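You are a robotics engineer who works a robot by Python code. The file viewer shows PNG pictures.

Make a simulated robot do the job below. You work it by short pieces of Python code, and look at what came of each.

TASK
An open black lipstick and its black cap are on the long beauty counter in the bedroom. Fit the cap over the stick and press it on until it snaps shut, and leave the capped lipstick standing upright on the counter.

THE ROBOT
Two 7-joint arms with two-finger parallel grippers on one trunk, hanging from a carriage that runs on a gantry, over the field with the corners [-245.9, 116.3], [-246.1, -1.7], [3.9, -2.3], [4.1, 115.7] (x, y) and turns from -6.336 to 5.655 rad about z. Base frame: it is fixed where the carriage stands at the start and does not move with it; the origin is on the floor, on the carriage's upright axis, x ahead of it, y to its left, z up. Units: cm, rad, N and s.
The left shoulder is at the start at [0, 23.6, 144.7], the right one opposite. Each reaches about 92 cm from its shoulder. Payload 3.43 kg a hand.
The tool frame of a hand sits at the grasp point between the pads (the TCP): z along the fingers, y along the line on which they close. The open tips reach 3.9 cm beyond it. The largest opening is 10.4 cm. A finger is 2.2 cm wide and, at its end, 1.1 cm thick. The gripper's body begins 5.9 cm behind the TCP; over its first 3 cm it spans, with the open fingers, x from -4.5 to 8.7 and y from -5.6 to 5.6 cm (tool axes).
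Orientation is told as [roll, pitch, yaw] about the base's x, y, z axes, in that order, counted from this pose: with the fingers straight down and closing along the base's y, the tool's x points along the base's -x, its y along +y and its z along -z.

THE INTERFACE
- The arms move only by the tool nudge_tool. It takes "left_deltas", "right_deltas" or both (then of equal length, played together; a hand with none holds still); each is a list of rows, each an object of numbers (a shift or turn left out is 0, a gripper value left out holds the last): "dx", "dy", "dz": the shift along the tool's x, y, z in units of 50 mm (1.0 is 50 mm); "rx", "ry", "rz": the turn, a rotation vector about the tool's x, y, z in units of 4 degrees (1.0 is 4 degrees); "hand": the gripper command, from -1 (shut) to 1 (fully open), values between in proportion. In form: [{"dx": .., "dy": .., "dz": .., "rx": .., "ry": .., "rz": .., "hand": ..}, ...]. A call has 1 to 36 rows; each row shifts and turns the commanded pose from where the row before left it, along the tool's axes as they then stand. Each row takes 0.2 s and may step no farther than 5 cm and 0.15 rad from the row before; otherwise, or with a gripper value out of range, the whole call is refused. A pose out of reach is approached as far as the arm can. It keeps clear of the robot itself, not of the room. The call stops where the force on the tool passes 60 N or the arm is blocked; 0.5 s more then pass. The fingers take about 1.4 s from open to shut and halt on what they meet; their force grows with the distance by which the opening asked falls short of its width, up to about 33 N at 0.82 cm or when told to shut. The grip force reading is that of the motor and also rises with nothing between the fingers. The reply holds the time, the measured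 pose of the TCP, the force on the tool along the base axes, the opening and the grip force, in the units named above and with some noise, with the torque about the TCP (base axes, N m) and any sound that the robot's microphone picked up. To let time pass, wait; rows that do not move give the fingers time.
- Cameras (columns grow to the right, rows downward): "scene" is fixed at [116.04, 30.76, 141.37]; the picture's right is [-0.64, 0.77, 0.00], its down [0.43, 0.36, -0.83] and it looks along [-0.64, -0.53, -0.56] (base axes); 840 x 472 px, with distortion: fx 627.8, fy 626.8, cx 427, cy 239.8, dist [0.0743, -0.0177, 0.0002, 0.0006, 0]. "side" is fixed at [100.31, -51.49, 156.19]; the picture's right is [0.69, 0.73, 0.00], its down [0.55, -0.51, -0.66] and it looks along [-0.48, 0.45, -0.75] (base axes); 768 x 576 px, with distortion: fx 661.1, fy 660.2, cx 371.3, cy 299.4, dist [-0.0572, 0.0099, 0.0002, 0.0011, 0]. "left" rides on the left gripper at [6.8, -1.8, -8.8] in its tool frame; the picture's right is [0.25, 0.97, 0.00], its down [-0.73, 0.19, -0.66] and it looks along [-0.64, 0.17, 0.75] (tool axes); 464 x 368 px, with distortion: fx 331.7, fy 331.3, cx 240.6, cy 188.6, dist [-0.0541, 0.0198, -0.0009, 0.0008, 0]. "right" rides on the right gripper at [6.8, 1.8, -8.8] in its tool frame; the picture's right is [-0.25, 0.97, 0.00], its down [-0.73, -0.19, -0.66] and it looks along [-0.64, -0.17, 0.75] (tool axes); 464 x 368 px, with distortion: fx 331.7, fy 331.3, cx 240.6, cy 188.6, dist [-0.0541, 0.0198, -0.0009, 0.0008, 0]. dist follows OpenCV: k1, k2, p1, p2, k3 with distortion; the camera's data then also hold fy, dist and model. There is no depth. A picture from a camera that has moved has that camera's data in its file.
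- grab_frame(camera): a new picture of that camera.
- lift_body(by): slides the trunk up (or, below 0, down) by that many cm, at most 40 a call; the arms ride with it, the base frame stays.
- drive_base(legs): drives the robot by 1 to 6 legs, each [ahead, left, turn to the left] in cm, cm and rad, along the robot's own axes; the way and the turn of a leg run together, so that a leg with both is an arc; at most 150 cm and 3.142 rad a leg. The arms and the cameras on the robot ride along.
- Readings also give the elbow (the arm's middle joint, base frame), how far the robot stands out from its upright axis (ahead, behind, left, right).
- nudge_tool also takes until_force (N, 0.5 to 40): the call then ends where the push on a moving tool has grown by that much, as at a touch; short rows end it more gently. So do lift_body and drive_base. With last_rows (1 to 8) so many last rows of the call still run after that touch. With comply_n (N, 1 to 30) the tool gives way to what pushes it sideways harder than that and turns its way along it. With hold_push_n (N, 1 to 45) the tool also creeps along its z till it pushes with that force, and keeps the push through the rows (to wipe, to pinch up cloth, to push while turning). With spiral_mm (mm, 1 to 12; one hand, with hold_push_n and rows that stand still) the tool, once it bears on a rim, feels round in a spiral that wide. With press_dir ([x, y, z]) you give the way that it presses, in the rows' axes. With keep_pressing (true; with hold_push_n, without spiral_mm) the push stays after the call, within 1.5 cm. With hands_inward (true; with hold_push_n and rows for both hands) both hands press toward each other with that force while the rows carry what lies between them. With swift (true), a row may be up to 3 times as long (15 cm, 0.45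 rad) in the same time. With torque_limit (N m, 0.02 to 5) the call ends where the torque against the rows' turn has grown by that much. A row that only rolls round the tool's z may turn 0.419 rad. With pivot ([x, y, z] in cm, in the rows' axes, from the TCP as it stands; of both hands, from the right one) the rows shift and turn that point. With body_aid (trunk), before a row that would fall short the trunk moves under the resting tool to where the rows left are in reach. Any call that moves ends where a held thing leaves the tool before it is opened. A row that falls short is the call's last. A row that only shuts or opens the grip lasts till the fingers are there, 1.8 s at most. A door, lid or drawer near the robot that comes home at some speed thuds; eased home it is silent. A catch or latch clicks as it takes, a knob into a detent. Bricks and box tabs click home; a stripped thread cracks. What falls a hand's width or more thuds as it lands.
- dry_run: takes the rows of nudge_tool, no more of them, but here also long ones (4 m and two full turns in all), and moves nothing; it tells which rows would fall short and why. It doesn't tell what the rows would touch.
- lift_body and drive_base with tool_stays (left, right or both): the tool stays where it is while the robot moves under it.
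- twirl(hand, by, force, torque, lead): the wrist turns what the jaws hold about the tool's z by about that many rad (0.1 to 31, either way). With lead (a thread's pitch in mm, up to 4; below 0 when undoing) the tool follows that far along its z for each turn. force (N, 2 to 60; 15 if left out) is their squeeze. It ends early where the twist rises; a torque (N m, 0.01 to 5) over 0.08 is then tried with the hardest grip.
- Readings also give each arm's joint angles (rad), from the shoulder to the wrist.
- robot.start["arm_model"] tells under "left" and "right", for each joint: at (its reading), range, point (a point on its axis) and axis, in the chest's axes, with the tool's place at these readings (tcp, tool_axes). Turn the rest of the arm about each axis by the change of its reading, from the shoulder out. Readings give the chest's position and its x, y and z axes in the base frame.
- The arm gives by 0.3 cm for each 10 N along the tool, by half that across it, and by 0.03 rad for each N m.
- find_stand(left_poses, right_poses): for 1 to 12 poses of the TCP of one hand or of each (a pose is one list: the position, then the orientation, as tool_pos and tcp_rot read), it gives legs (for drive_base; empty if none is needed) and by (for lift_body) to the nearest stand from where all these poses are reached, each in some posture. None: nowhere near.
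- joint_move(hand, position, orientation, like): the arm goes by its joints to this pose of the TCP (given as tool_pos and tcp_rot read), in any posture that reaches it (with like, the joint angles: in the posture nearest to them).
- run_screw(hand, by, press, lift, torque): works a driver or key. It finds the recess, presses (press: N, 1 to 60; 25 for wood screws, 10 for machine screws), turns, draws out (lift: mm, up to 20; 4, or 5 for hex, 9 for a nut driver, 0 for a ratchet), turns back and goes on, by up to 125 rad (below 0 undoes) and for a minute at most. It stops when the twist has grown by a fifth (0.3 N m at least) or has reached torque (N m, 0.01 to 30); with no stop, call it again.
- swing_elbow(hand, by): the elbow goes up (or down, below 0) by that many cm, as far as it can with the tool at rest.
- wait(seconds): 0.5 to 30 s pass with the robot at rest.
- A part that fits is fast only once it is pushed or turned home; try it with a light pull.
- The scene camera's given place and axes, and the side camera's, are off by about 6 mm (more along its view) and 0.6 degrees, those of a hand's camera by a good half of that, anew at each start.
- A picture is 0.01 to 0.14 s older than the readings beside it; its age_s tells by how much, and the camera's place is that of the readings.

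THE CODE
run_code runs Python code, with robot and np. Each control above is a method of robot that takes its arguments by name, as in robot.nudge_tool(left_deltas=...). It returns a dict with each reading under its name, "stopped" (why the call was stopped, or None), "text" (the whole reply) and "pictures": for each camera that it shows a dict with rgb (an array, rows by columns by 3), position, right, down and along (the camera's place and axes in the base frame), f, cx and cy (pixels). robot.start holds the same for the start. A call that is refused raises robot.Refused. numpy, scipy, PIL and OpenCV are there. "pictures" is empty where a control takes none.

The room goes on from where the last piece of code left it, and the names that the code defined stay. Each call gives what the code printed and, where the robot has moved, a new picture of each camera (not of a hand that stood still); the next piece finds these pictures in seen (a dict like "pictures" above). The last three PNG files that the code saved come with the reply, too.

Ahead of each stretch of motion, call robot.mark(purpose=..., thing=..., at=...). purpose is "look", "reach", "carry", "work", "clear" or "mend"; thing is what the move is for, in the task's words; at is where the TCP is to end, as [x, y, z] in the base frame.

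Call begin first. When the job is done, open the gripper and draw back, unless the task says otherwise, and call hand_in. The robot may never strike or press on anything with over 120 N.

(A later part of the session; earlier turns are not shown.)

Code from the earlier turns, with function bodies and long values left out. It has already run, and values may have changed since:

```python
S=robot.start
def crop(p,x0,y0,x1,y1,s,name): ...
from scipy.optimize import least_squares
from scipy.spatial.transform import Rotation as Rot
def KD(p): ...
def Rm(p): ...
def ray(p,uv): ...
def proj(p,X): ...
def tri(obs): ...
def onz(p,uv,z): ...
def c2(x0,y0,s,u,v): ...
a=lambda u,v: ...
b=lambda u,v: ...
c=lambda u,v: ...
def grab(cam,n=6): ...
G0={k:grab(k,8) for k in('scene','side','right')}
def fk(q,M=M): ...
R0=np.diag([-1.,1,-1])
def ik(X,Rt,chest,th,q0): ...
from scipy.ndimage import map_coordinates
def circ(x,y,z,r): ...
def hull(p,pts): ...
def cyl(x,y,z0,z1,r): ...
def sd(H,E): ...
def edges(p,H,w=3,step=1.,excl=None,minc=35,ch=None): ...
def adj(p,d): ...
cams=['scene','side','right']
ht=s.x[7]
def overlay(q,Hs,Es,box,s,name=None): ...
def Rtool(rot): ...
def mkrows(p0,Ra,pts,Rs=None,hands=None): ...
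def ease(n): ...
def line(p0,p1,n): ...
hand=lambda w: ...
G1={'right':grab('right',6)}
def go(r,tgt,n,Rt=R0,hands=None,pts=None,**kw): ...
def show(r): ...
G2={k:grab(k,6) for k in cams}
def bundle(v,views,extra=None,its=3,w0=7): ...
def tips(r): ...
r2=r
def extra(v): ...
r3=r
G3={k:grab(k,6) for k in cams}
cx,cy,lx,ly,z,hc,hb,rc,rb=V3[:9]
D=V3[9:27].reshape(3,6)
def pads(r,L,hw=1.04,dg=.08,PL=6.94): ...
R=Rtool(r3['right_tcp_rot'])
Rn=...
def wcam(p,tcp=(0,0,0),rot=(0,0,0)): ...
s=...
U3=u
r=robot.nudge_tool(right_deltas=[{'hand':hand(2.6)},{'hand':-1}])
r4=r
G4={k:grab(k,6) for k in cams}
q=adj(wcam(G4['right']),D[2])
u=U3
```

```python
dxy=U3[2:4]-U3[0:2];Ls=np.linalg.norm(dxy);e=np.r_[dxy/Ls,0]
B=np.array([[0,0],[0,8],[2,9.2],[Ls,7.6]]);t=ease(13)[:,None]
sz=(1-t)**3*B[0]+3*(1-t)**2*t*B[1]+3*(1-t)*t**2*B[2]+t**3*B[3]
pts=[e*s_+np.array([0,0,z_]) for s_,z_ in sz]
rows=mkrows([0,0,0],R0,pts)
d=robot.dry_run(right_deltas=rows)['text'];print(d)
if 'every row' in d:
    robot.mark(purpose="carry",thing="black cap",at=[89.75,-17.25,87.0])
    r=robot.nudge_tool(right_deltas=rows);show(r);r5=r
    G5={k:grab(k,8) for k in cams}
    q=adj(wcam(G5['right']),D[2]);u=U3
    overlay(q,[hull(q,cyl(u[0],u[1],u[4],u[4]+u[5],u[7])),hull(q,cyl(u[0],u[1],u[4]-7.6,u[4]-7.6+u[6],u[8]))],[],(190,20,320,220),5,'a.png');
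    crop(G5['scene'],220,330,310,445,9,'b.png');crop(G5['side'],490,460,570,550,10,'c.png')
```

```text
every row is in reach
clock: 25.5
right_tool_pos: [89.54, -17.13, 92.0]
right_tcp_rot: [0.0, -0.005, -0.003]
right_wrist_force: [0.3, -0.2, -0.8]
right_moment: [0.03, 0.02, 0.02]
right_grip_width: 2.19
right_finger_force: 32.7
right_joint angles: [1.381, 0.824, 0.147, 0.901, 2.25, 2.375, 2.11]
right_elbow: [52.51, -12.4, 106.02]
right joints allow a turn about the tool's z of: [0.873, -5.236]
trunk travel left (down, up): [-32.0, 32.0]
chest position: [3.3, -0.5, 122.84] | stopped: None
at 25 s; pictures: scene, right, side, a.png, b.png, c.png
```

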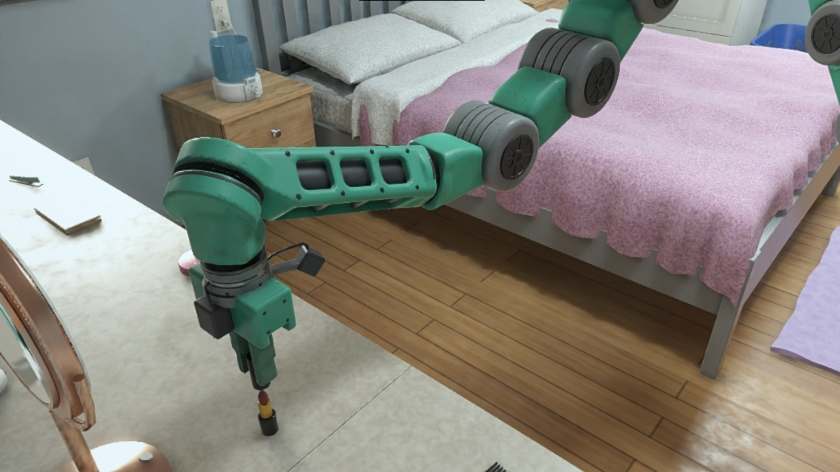

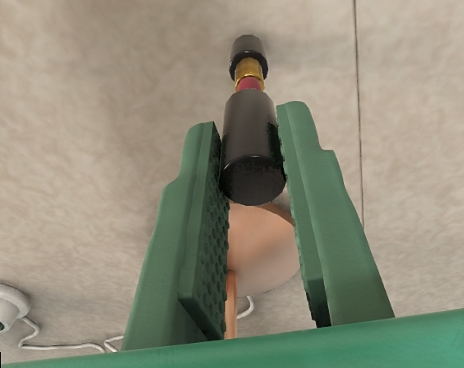

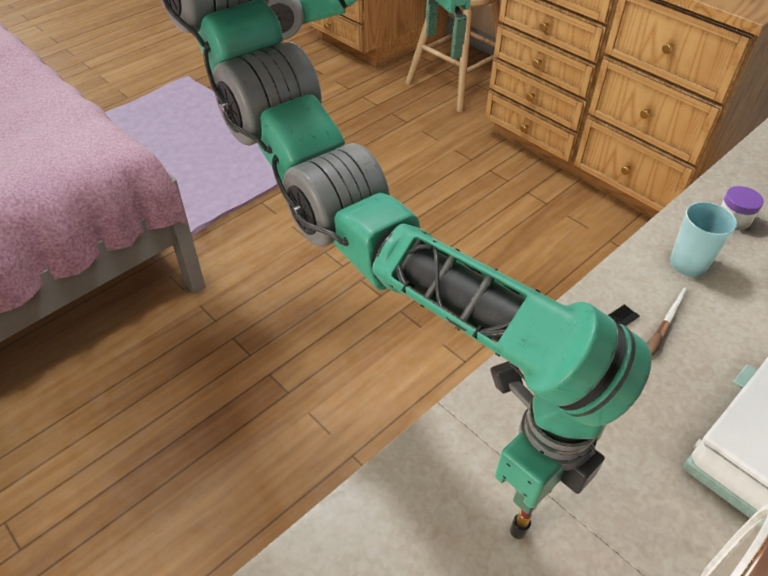

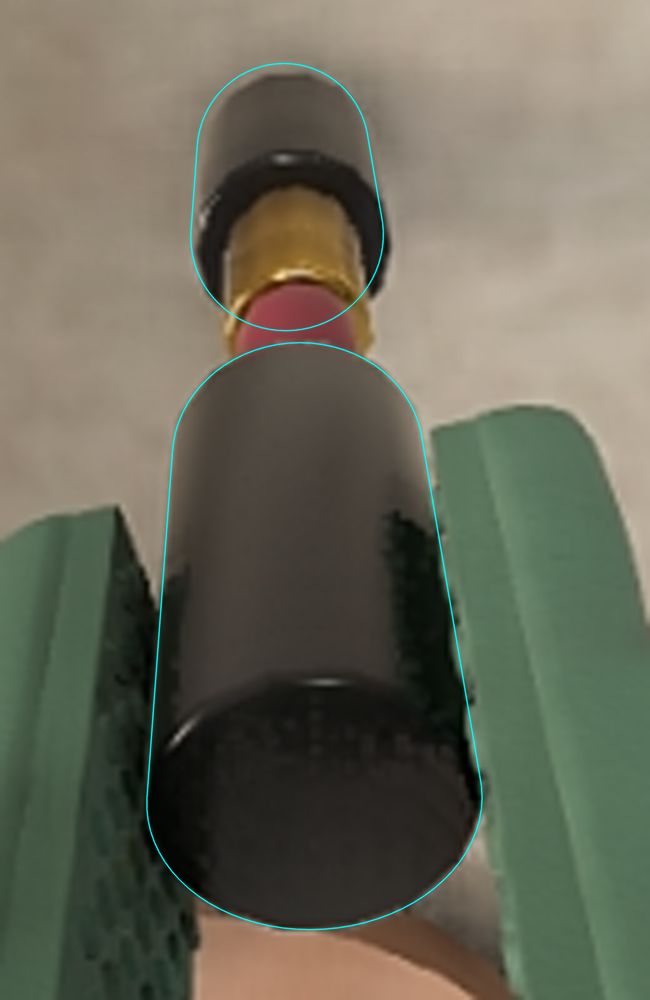

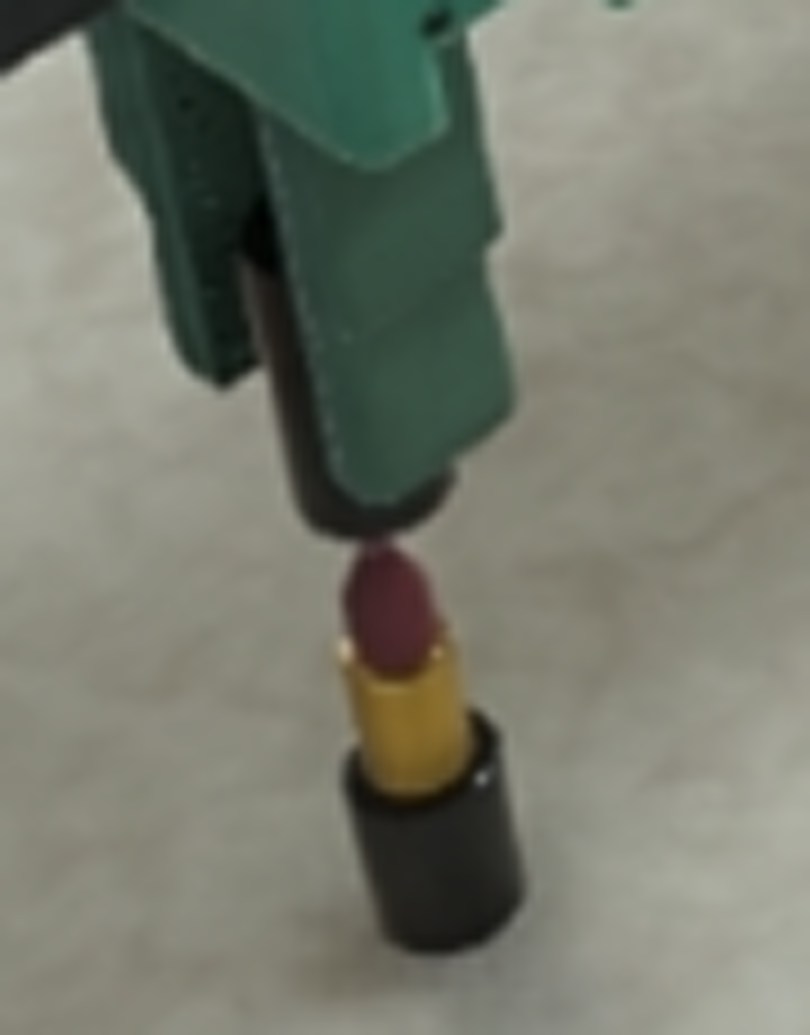

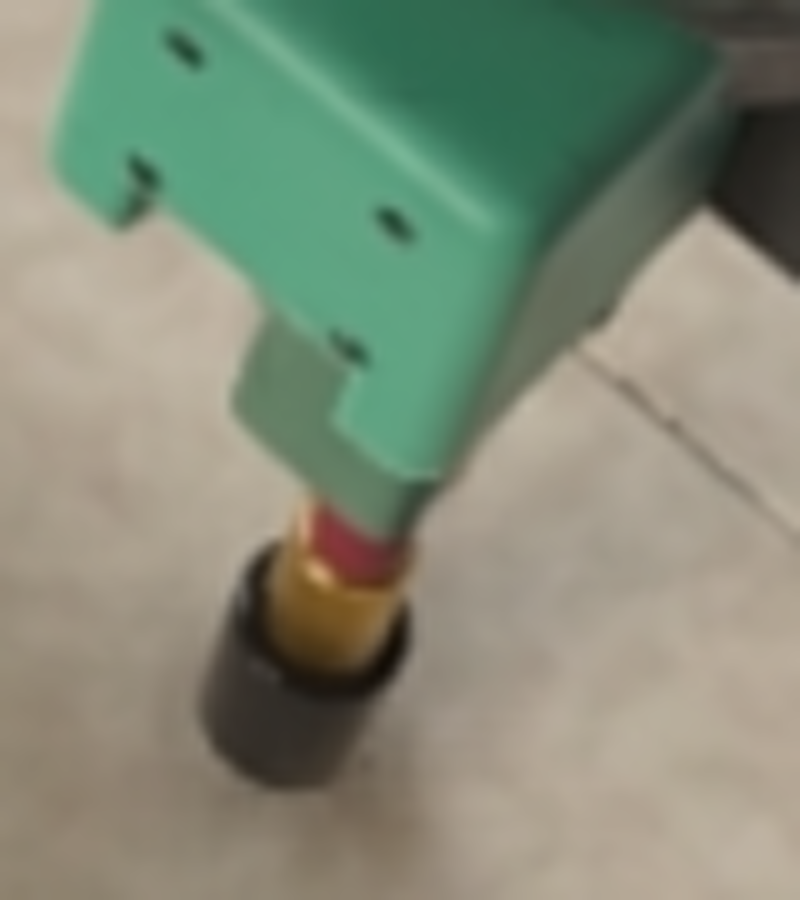

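```python
from scipy.ndimage import gaussian_filter1d
def gedges(p,H,w=3,step=1.,excl=None,ming=8,ch=None):
    g=p['rgbf'].mean(2) if ch is None else p['rgbf'][...,ch]
    C=np.r_[H,H[:1]];L=np.r_[0,np.cumsum(np.linalg.norm(np.diff(C,axis=0),axis=1))]
    s=np.arange(0,L[-1],step);pt=np.c_[np.interp(s,L,C[:,0]),np.interp(s,L,C[:,1])]
    t=np.roll(pt,-1,0)-np.roll(pt,1,0);n=np.c_[t[:,1],-t[:,0]];n/=np.linalg.norm(n,axis=1)[:,None]
    o=np.arange(-w,w+.01,.05);Q=pt[:,None]+o[None,:,None]*n[:,None]
    v=map_coordinates(g,[Q[...,1],Q[...,0]],order=3);dv=gaussian_filter1d(v,6,axis=1,order=1,mode='nearest')/.05;out=[]
    for j in range(len(pt)):
        if excl is not None and excl(pt[j]): continue
        i=dv[j].argmax()
        if dv[j,i]>ming and 8<i<len(o)-8: out.append(Q[j,i])
    return np.array(out).reshape(-1,2)
# cap in the tool frame, refit with gradient edges (tool rotation at the grasp taken into account)
q=adj(wcam(G3['right'],rot=r3['right_tcp_rot']),D[2]);u=U3.copy()
for it in range(3):
    Hs=hull(q,cyl(u[2],u[3],u[4]+2.6,u[4]+ht,.8))
    Ec=gedges(q,hull(q,cyl(u[0],u[1],u[4],u[4]+u[5],u[7])));Eb=gedges(q,hull(q,cyl(u[2],u[3],u[4],u[4]+u[6],u[8])),excl=lambda a:sd(Hs,a[None])[0]<2)
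    s=least_squares(lambda u:np.r_[sd(hull(q,cyl(u[0],u[1],u[4],u[4]+u[5],u[7])),Ec),sd(hull(q,cyl(u[2],u[3],u[4],u[4]+u[6],u[8])),Eb),(u[6]-2.6)/.2,(np.hypot(u[2]-u[0],u[3]-u[1])-np.hypot(lx-cx,ly-cy))/.01],u,loss='soft_l1',f_scale=.5);u=s.x
print(u.round(3),np.std(s.fun));U=u
Rg=Rot.from_euler('xyz',r3['right_tcp_rot'])
capT=Rg.inv().apply(cyl(U[0],U[1],U[4],U[4]+U[5],U[7]));mouthT=Rg.inv().apply([U[0],U[1],U[4]])
def fitw(G,r,h0,sh=.1,name=None,box=(200,20,300,130)):
    Rr=Rot.from_euler('xyz',r['right_tcp_rot']);q=adj(wcam(G['right'],rot=r['right_tcp_rot']),D[2]);m=Rr.apply(mouthT)
    Hc=hull(q,Rr.apply(capT));Ecap=gedges(q,Hc,excl=lambda a:a[1]>112 and a[1]<192);print('cap resid',sd(Hc,Ecap[Ecap[:,1]<150]).mean().round(2),sd(Hc,Ecap[Ecap[:,1]>150]).mean().round(2))
    w=np.array([0,0,h0]);base=lambda w:cyl(m[0]+w[0],m[1]+w[1],m[2]-w[2],m[2]-w[2]+U[6],U[8])
    for it in range(3):
        Hs=hull(q,cyl(m[0]+w[0],m[1]+w[1],m[2]-w[2]+2.6,m[2]-w[2]+ht,.8))
        E=gedges(q,hull(q,base(w)),w=4 if it==0 else 2,excl=lambda a:sd(Hs,a[None])[0]<1.5 or sd(Hc,a[None])[0]<2)
        s=least_squares(lambda w:np.r_[sd(hull(q,base(w)),E)/.7,(w[2]-h0)/sh],w,loss='soft_l1');w=s.x
    if name: overlay(q,[Hc,hull(q,base(w)),hull(q,cyl(m[0]+w[0],m[1]+w[1],m[2]-w[2]+2.7,m[2]-w[2]+4.75,.73))],[E],box,9,name)
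    return w
print('lipstick rel. mouth',fitw(G5,r5,7.72,name='a.png'),fitw(G5,r5,7.6,.001),fitw(G5,r5,7.8,.001))
for G,rr in((G3,r3),(G4,r4),(G5,r5)):
    print(rr['right_tool_pos'],(G['right']['position']-Rtool(rr['right_tcp_rot'])@np.array([6.8,1.79,-8.83])).round(2),(np.array(r4['chest axes']).T@fk(np.array(rr['right_joint angles']))[0]+[3.31,-.5,122.84]).round(2))
# fixed cameras: shift of the hand from the grasp to here, by template matching
def match(A,Bm,c,pred,half,sc):
    ga,gb=A['rgbf'],Bm['rgbf'];ys,xs=np.mgrid[-half[1]:half[1]+.1:.5,-half[0]:half[0]+.1:.5]
    smp=lambda g,x,y:np.stack([map_coordinates(g[int(y.min())-4:int(y.max())+6,int(x.min())-4:int(x.max())+6,k],[y-int(y.min())+4,x-int(x.min())+4],order=3) for k in range(3)],-1).reshape(-1,3)
    T=smp(ga,c[0]+xs,c[1]+ys);Aa=np.c_[T,np.ones(len(T))]
    def f(d):
        I=smp(gb,pred[0]+d[0]+sc[0,0]*xs+sc[0,1]*ys,pred[1]+d[1]+sc[1,0]*xs+sc[1,1]*ys);return ((I-Aa@np.linalg.lstsq(Aa,I,rcond=None)[0])/I.std()).ravel()
    s=least_squares(f,[.01,.01],diff_step=None);return pred+s.x,np.std(s.fun)
def shift(GA,GB,dpred,feats):
    obs=[]
    for k,X,half in feats:
        q=adj(GA[k],D[cams.index(k)]);X=np.array(X);c=proj(q,X)[0];pr=proj(q,X+dpred)[0]
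        dv=X-q['position'];h=np.cross(dv,[0,0,1]);h/=np.linalg.norm(h);vv=np.cross(h,dv);vv/=np.linalg.norm(vv)
        J=lambda Y:(proj(q,[Y+h,Y+vv])-proj(q,Y)).T
        uv,e=match(GA[k],GB[k],c,pr,half,J(X+dpred)@np.linalg.inv(J(X)));print(k,(uv-pr).round(2),round(e,2));obs.append((q,X,uv))
    s=least_squares(lambda d:np.concatenate([proj(q,X+d)[0]-uv for q,X,uv in obs]),dpred);return s.x,s.fun.round(2)
feats=[('scene',(cx,cy,z+.3),(11,8)),('side',(cx+.3,cy-2.0,z+2.3),(11,7))]
dd,res=shift(G4,G5,np.array([lx-cx,ly-cy,7.7]),feats);print(dd,res,'lipstick rel mouth',lx-cx-dd[0],ly-cy-dd[1])
```

```text
[-0.057  0.01   7.721 -1.786 -4.069  4.485  2.709  1.026  1.005] 0.3718188900027175
cap resid 0.12 0.09
cap resid 0.12 0.09
cap resid 0.12 0.09
lipstick rel. mouth [0.18719693 0.02751917 7.73533787] [0.15122939 0.03423768 7.60001201] [0.20477433 0.02343703 7.7999935 ]
[82.01, -15.46, 84.22] [ 82.06 -15.51  84.37] [ 81.91 -15.41  84.18]
[82.02, -15.46, 84.24] [ 82.07 -15.51  84.38] [ 81.93 -15.41  84.22]
[89.54, -17.13, 92.0] [ 89.56 -17.18  92.  ] [ 89.53 -17.31  91.97]
scene [ 0.38 -1.17] 0.35
side [-7.42 -4.88] 0.63
[ 7.18579311 -2.02133934  7.59130451] [ 2.83 -1.98  1.62  2.77] lipstick rel mouth 0.5880166837993581 0.20529722306928422
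at 25 s; pictures: a.png
```

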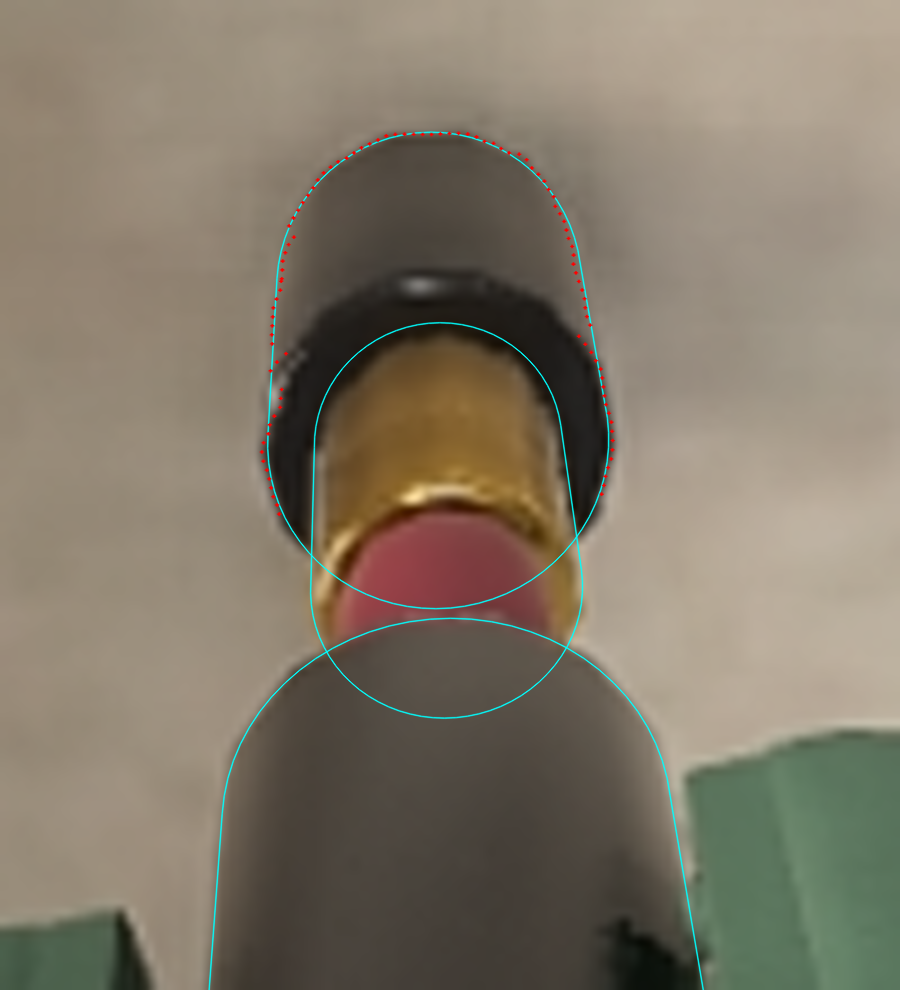

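```python
robot.mark(purpose="carry",thing="black cap",at=[89.72,-17.12,87.0])
pts=[(.06,.007,-.15),(.12,.014,-.45),(.15,.02,-.85),(.15,.02,-1.25),(.15,.02,-1.55),(.15,.02,-1.7)]
r=robot.nudge_tool(right_deltas=mkrows([0,0,0],R0,pts));show(r);r6=r
G6={k:grab(k,8) for k in cams}
h=7.73-(r5['right_tool_pos'][2]-r['right_tool_pos'][2])
print(h,'lipstick rel. mouth',fitw(G6,r,h,name='a.png'))
def scene_ov(G,w,name):
    q=adj(G['scene'],D[0]);overlay(q,[hull(q,cyl(lx-w[0],ly-w[1],z+w[2],z+w[2]+hc,rc)),hull(q,cyl(lx,ly,z,z+hb,rb))],[],(230,350,300,445),11,name)
scene_ov(G6,fitw(G6,r,h),'b.png')
```

```text
clock: 26.9
right_tool_pos: [89.66, -17.09, 90.26]
right_tcp_rot: [-0.002, -0.005, -0.002]
right_wrist_force: [1.2, -0.5, 0.2]
right_moment: [0.0, -0.03, 0.0]
right_grip_width: 2.19
right_finger_force: 33.0
right_joint angles: [1.377, 0.826, 0.117, 0.894, 2.292, 2.313, 2.155]
right_elbow: [52.58, -11.98, 105.42]
right joints allow a turn about the tool's z of: [0.873, -5.236]
trunk travel left (down, up): [-32.0, 32.0]
chest position: [3.31, -0.5, 122.84] | stopped: None
cap resid 0.25 -0.06
5.9900000000000055 lipstick rel. mouth [ 0.01902447 -0.09407438  5.9931926 ]
cap resid 0.25 -0.06
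at 27 s; pictures: scene, right, side, a.png, b.png
```

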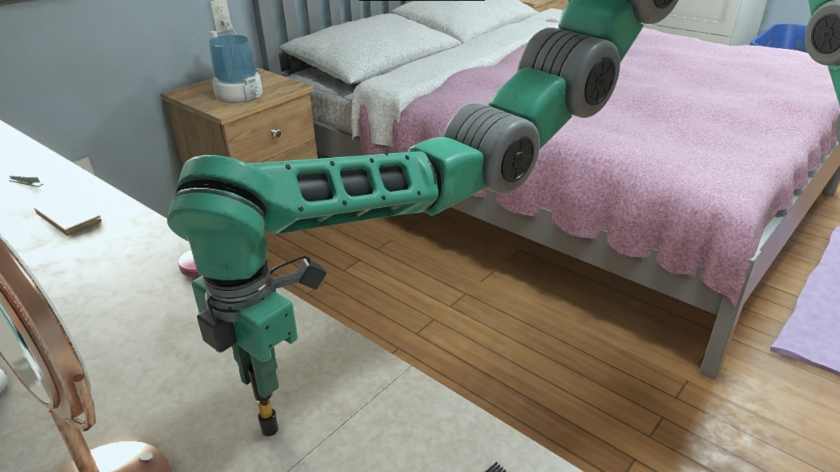

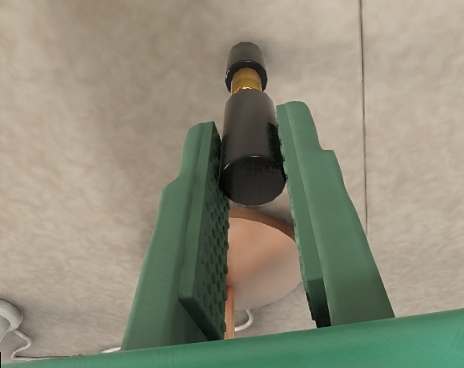

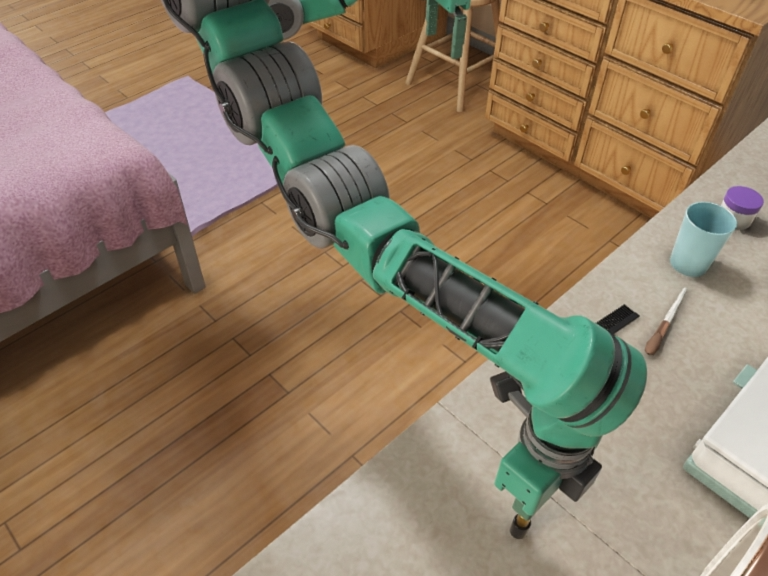

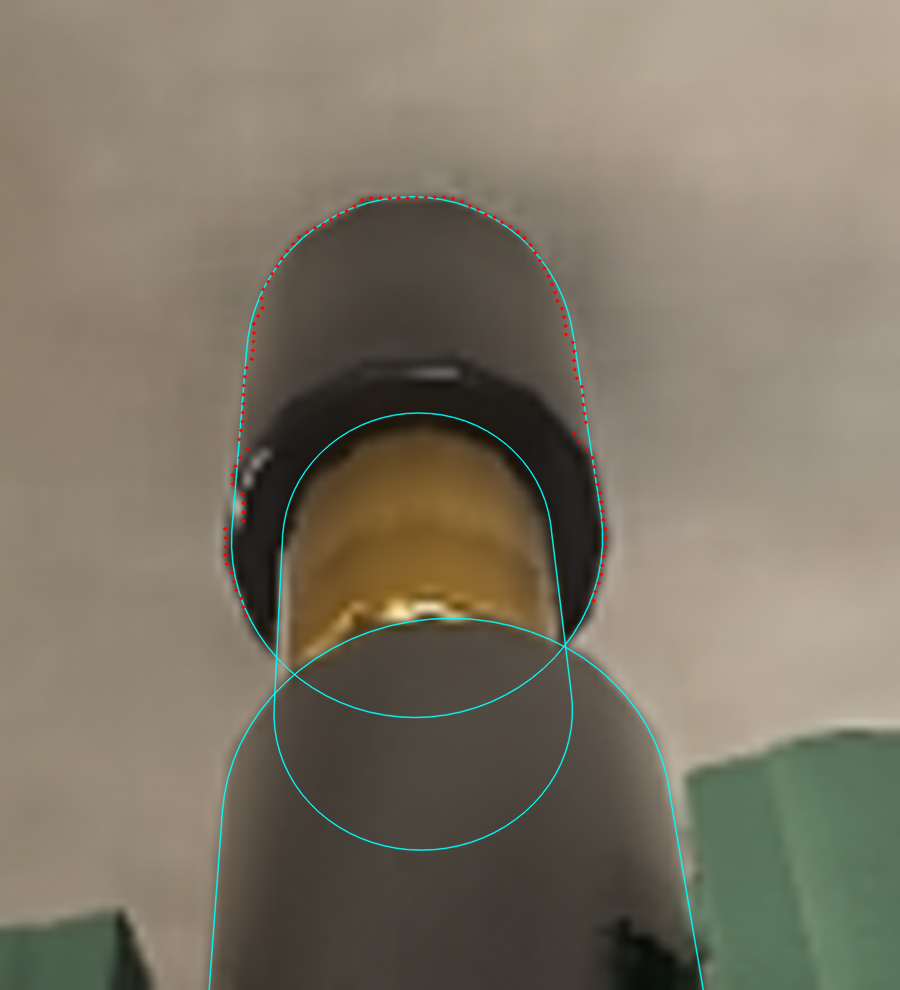

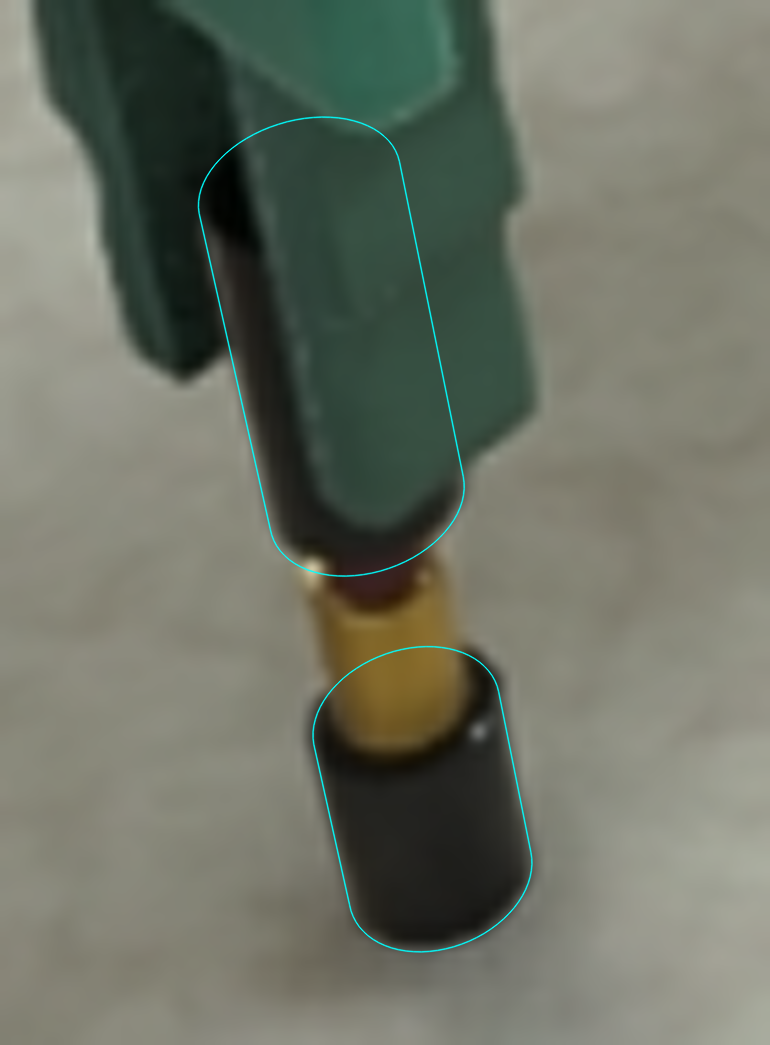

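```python
robot.mark(purpose="carry",thing="black cap",at=[89.68,-17.18,87.0])
pts=[(.005,-.04,-.15),(.01,-.08,-.4),(.01,-.09,-.7),(.01,-.09,-.95)]
r=robot.nudge_tool(right_deltas=mkrows([0,0,0],R0,pts),until_force=3);show(r);r7=r
G7={k:grab(k,8) for k in cams}
h=7.73-(r5['right_tool_pos'][2]-r['right_tool_pos'][2])
w=fitw(G7,r,h,name='a.png');print(h,'lipstick rel. mouth',w)
scene_ov(G7,w,'b.png')
```

```text
clock: 28.2
right_tool_pos: [89.92, -17.18, 89.34]
right_tcp_rot: [-0.002, -0.005, -0.002]
right_wrist_force: [-0.8, 1.4, 1.2]
right_moment: [-0.02, 0.01, 0.0]
right_grip_width: 2.19
right_finger_force: 33.1
right_joint angles: [1.379, 0.84, 0.096, 0.876, 2.321, 2.267, 2.183]
right_elbow: [52.61, -11.93, 105.22]
right joints allow a turn about the tool's z of: [0.698, -5.236]
trunk travel left (down, up): [-32.0, 32.0]
chest position: [3.33, -0.5, 122.84] | stopped: None
cap resid 0.08 0.05
5.070000000000004 lipstick rel. mouth [-0.18293094  0.03199027  5.06940293]
at 28 s; pictures: scene, right, side, a.png, b.png
```

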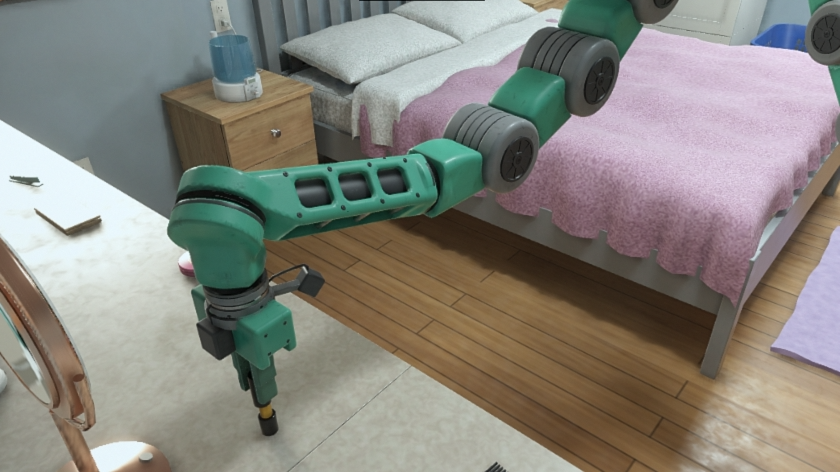

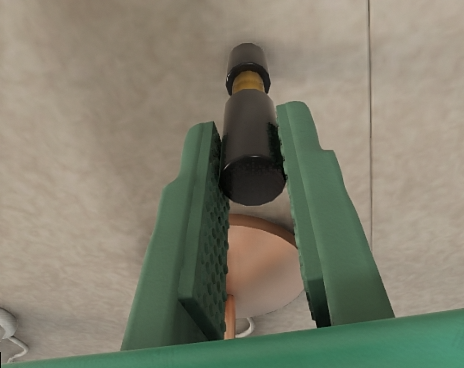

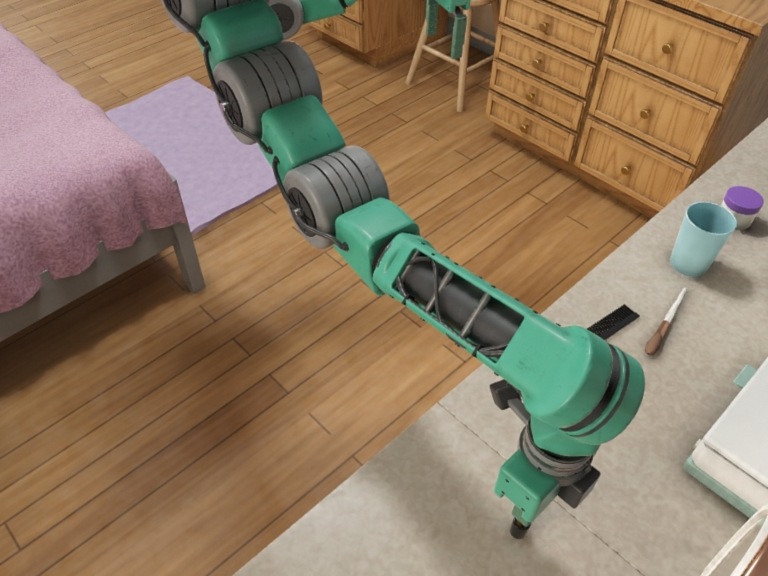

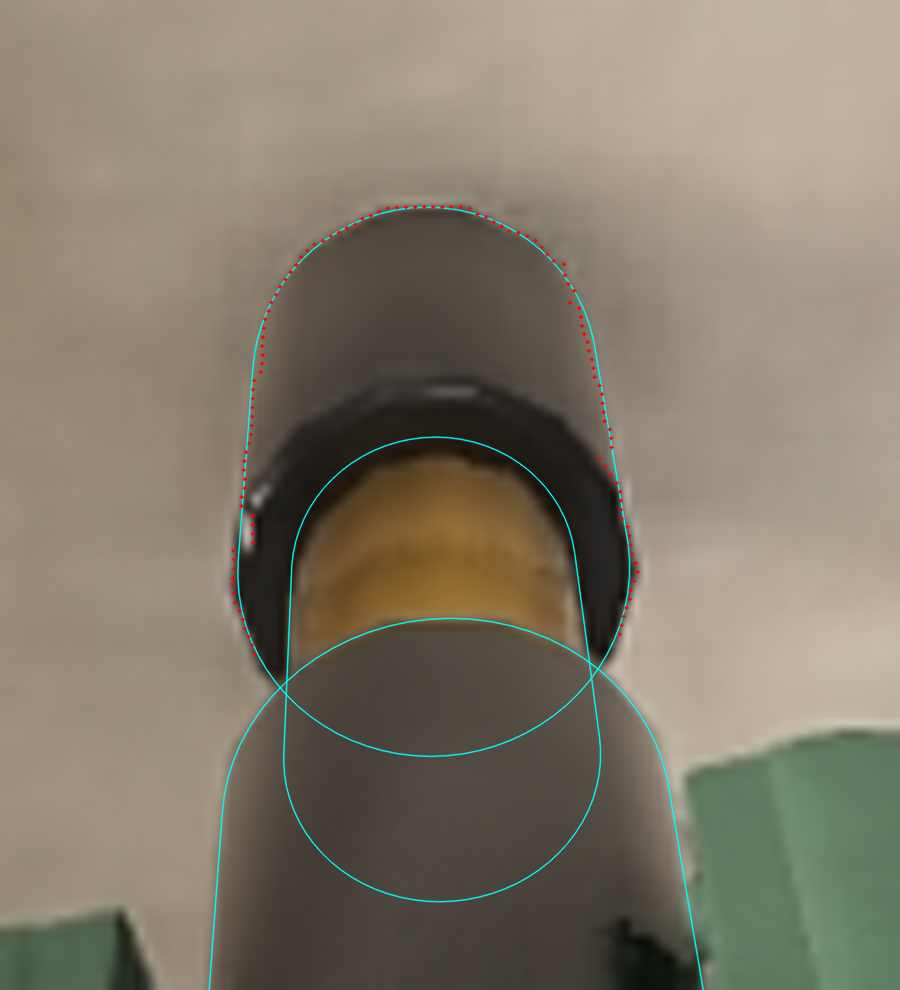

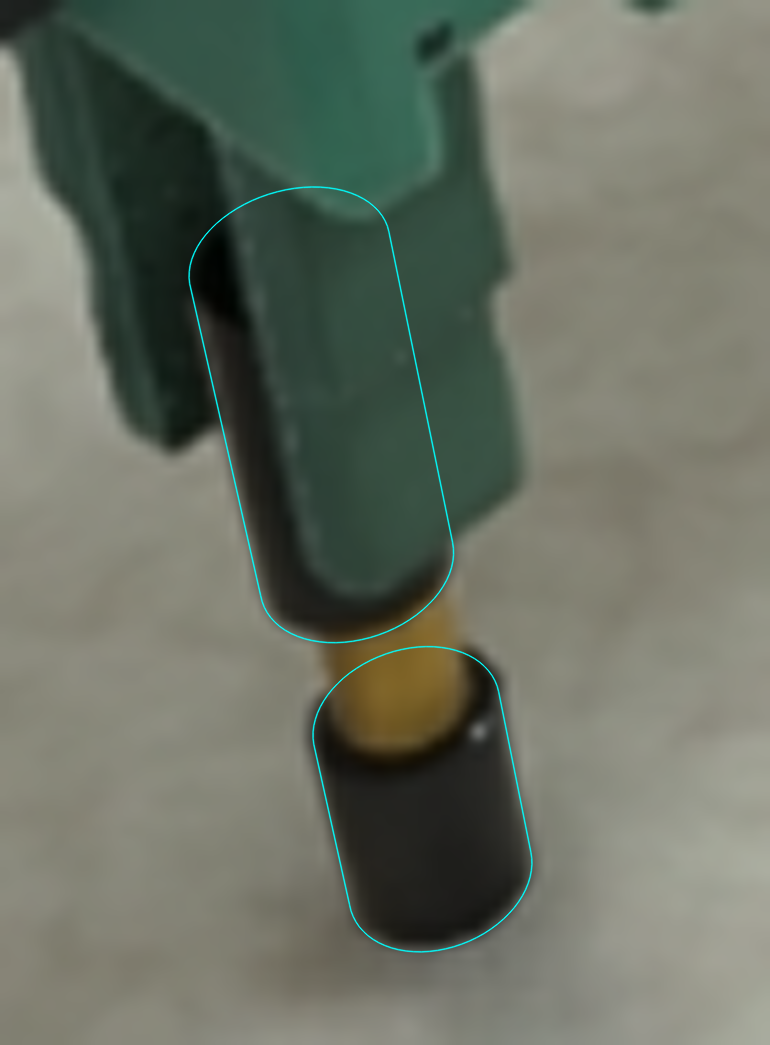

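```python
robot.mark(purpose="carry",thing="black cap",at=[89.74,-17.17,87.0])
pts=[(-.08,.005,-.06),(-.15,.015,-.15)]
r=robot.nudge_tool(right_deltas=mkrows([0,0,0],R0,pts),until_force=3);show(r);r8=r
G8={k:grab(k,8) for k in cams}
h=7.73-(r5['right_tool_pos'][2]-r['right_tool_pos'][2])
w=fitw(G8,r,h,name='a.png');print(h,'lipstick rel. mouth',w)
scene_ov(G8,w,'b.png')
```

```text
clock: 29.1
right_tool_pos: [89.71, -17.26, 88.92]
right_tcp_rot: [-0.002, -0.005, -0.002]
right_wrist_force: [-0.5, -0.5, 0.2]
right_moment: [0.01, 0.0, 0.0]
right_grip_width: 2.19
right_finger_force: 32.9
right_joint angles: [1.379, 0.827, 0.098, 0.885, 2.321, 2.269, 2.183]
right_elbow: [52.37, -11.89, 105.09]
right joints allow a turn about the tool's z of: [0.698, -5.236]
trunk travel left (down, up): [-32.0, 32.0]
chest position: [3.31, -0.5, 122.84] | stopped: None
cap resid 0.11 0.06
4.650000000000002 lipstick rel. mouth [0.00526568 0.01406647 4.73481722]
at 29 s; pictures: scene, side, a.png, b.png
```

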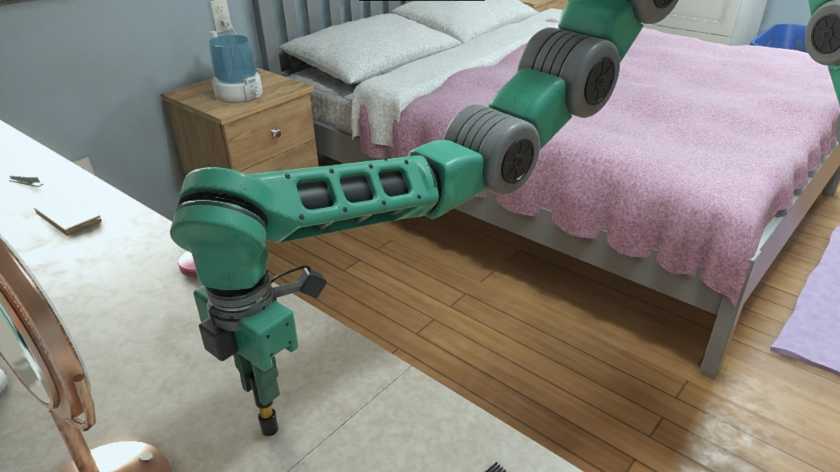

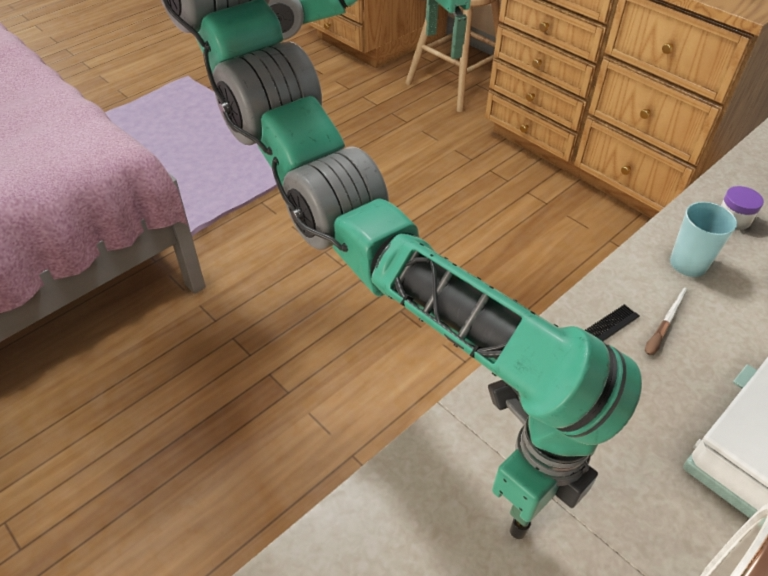

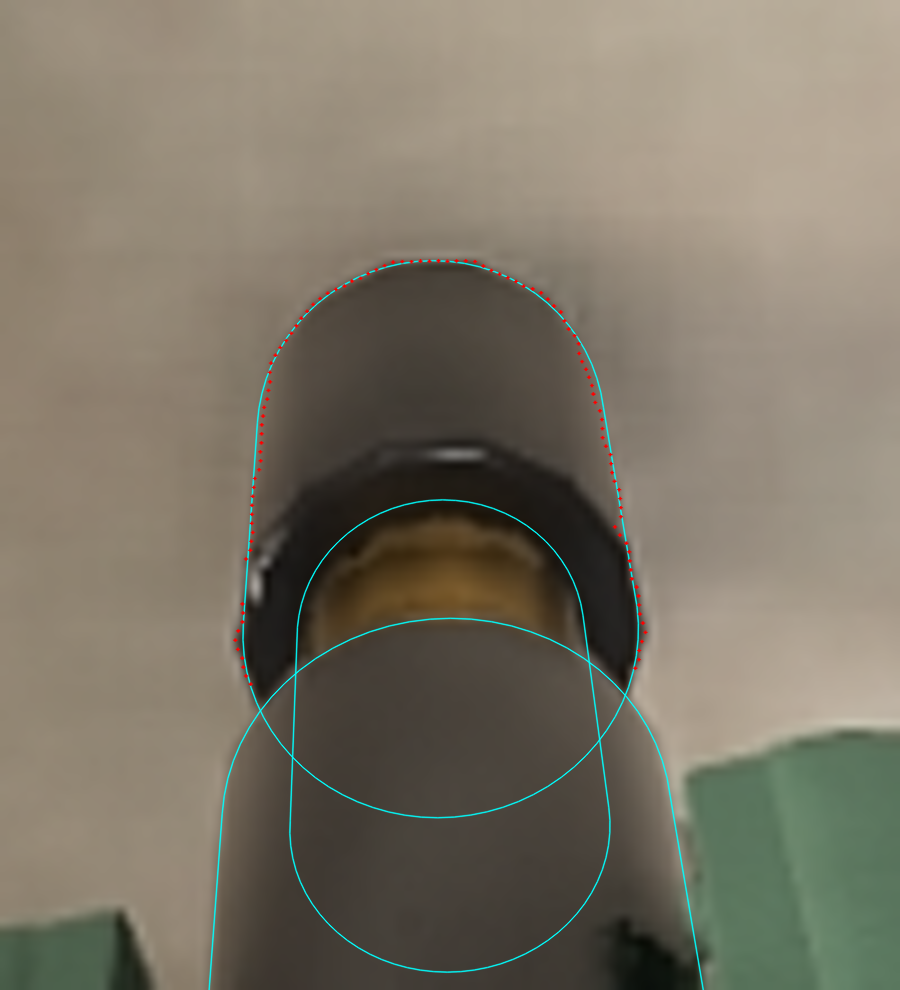

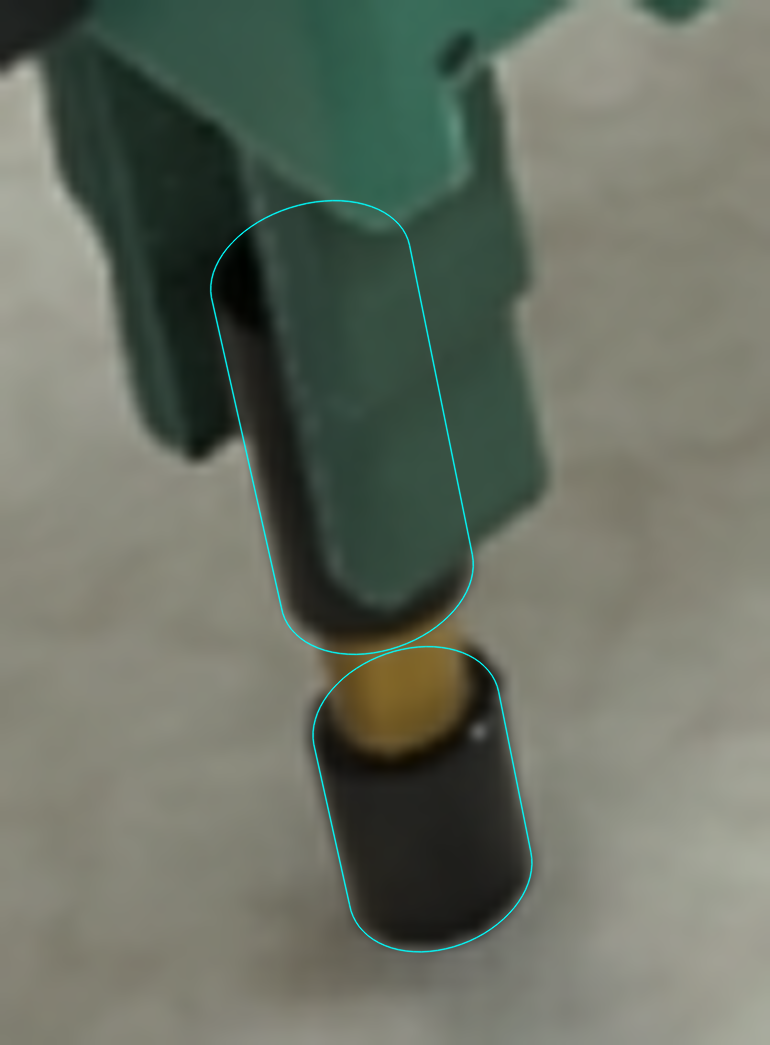

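```python
robot.mark(purpose="work",thing="black cap",at=[89.72,-17.2,86.9])
pts=[(0,0,-.2*i) for i in range(1,13)]
r=robot.nudge_tool(right_deltas=mkrows([0,0,0],R0,pts),until_force=4);show(r);r9=r
G9={k:grab(k,8) for k in cams}
h=7.73-(r5['right_tool_pos'][2]-r['right_tool_pos'][2])
w=fitw(G9,r,h,name='a.png');print(h,'lipstick rel. mouth',w)
scene_ov(G9,w,'b.png');crop(G9['scene'],230,350,300,445,11,'c.png')
```

```text
clock: 32.2
right_tool_pos: [89.73, -17.24, 87.28]
right_tcp_rot: [0.0, -0.005, -0.002]
right_wrist_force: [0.2, 0.7, 1.5]
right_moment: [-0.01, 0.02, -0.03]
right_grip_width: 2.19
right_finger_force: 33.5
right_joint angles: [1.379, 0.824, 0.073, 0.876, 2.36, 2.21, 2.22]
right_elbow: [52.19, -12.01, 104.63]
right joints allow a turn about the tool's z of: [0.698, -5.236]
trunk travel left (down, up): [-32.2, 31.8]
chest position: [3.32, -0.5, 122.84]
stopped in row 12 (right hand): the force on the tool changed by as much as was asked; the commanded pose now lies on the row's line, as far along as the tool got | stopped: stopped in row 12 (right hand): the force on the tool changed by as much as was asked; the commanded pose now lies on the row's line, as far along as the tool got
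cap resid 0.86 0.09
3.0100000000000016 lipstick rel. mouth [ 4.75348924e-03 -2.69567707e-03  3.09930100e+00]
at 32 s; pictures: scene, right, side, a.png, b.png, c.png
```

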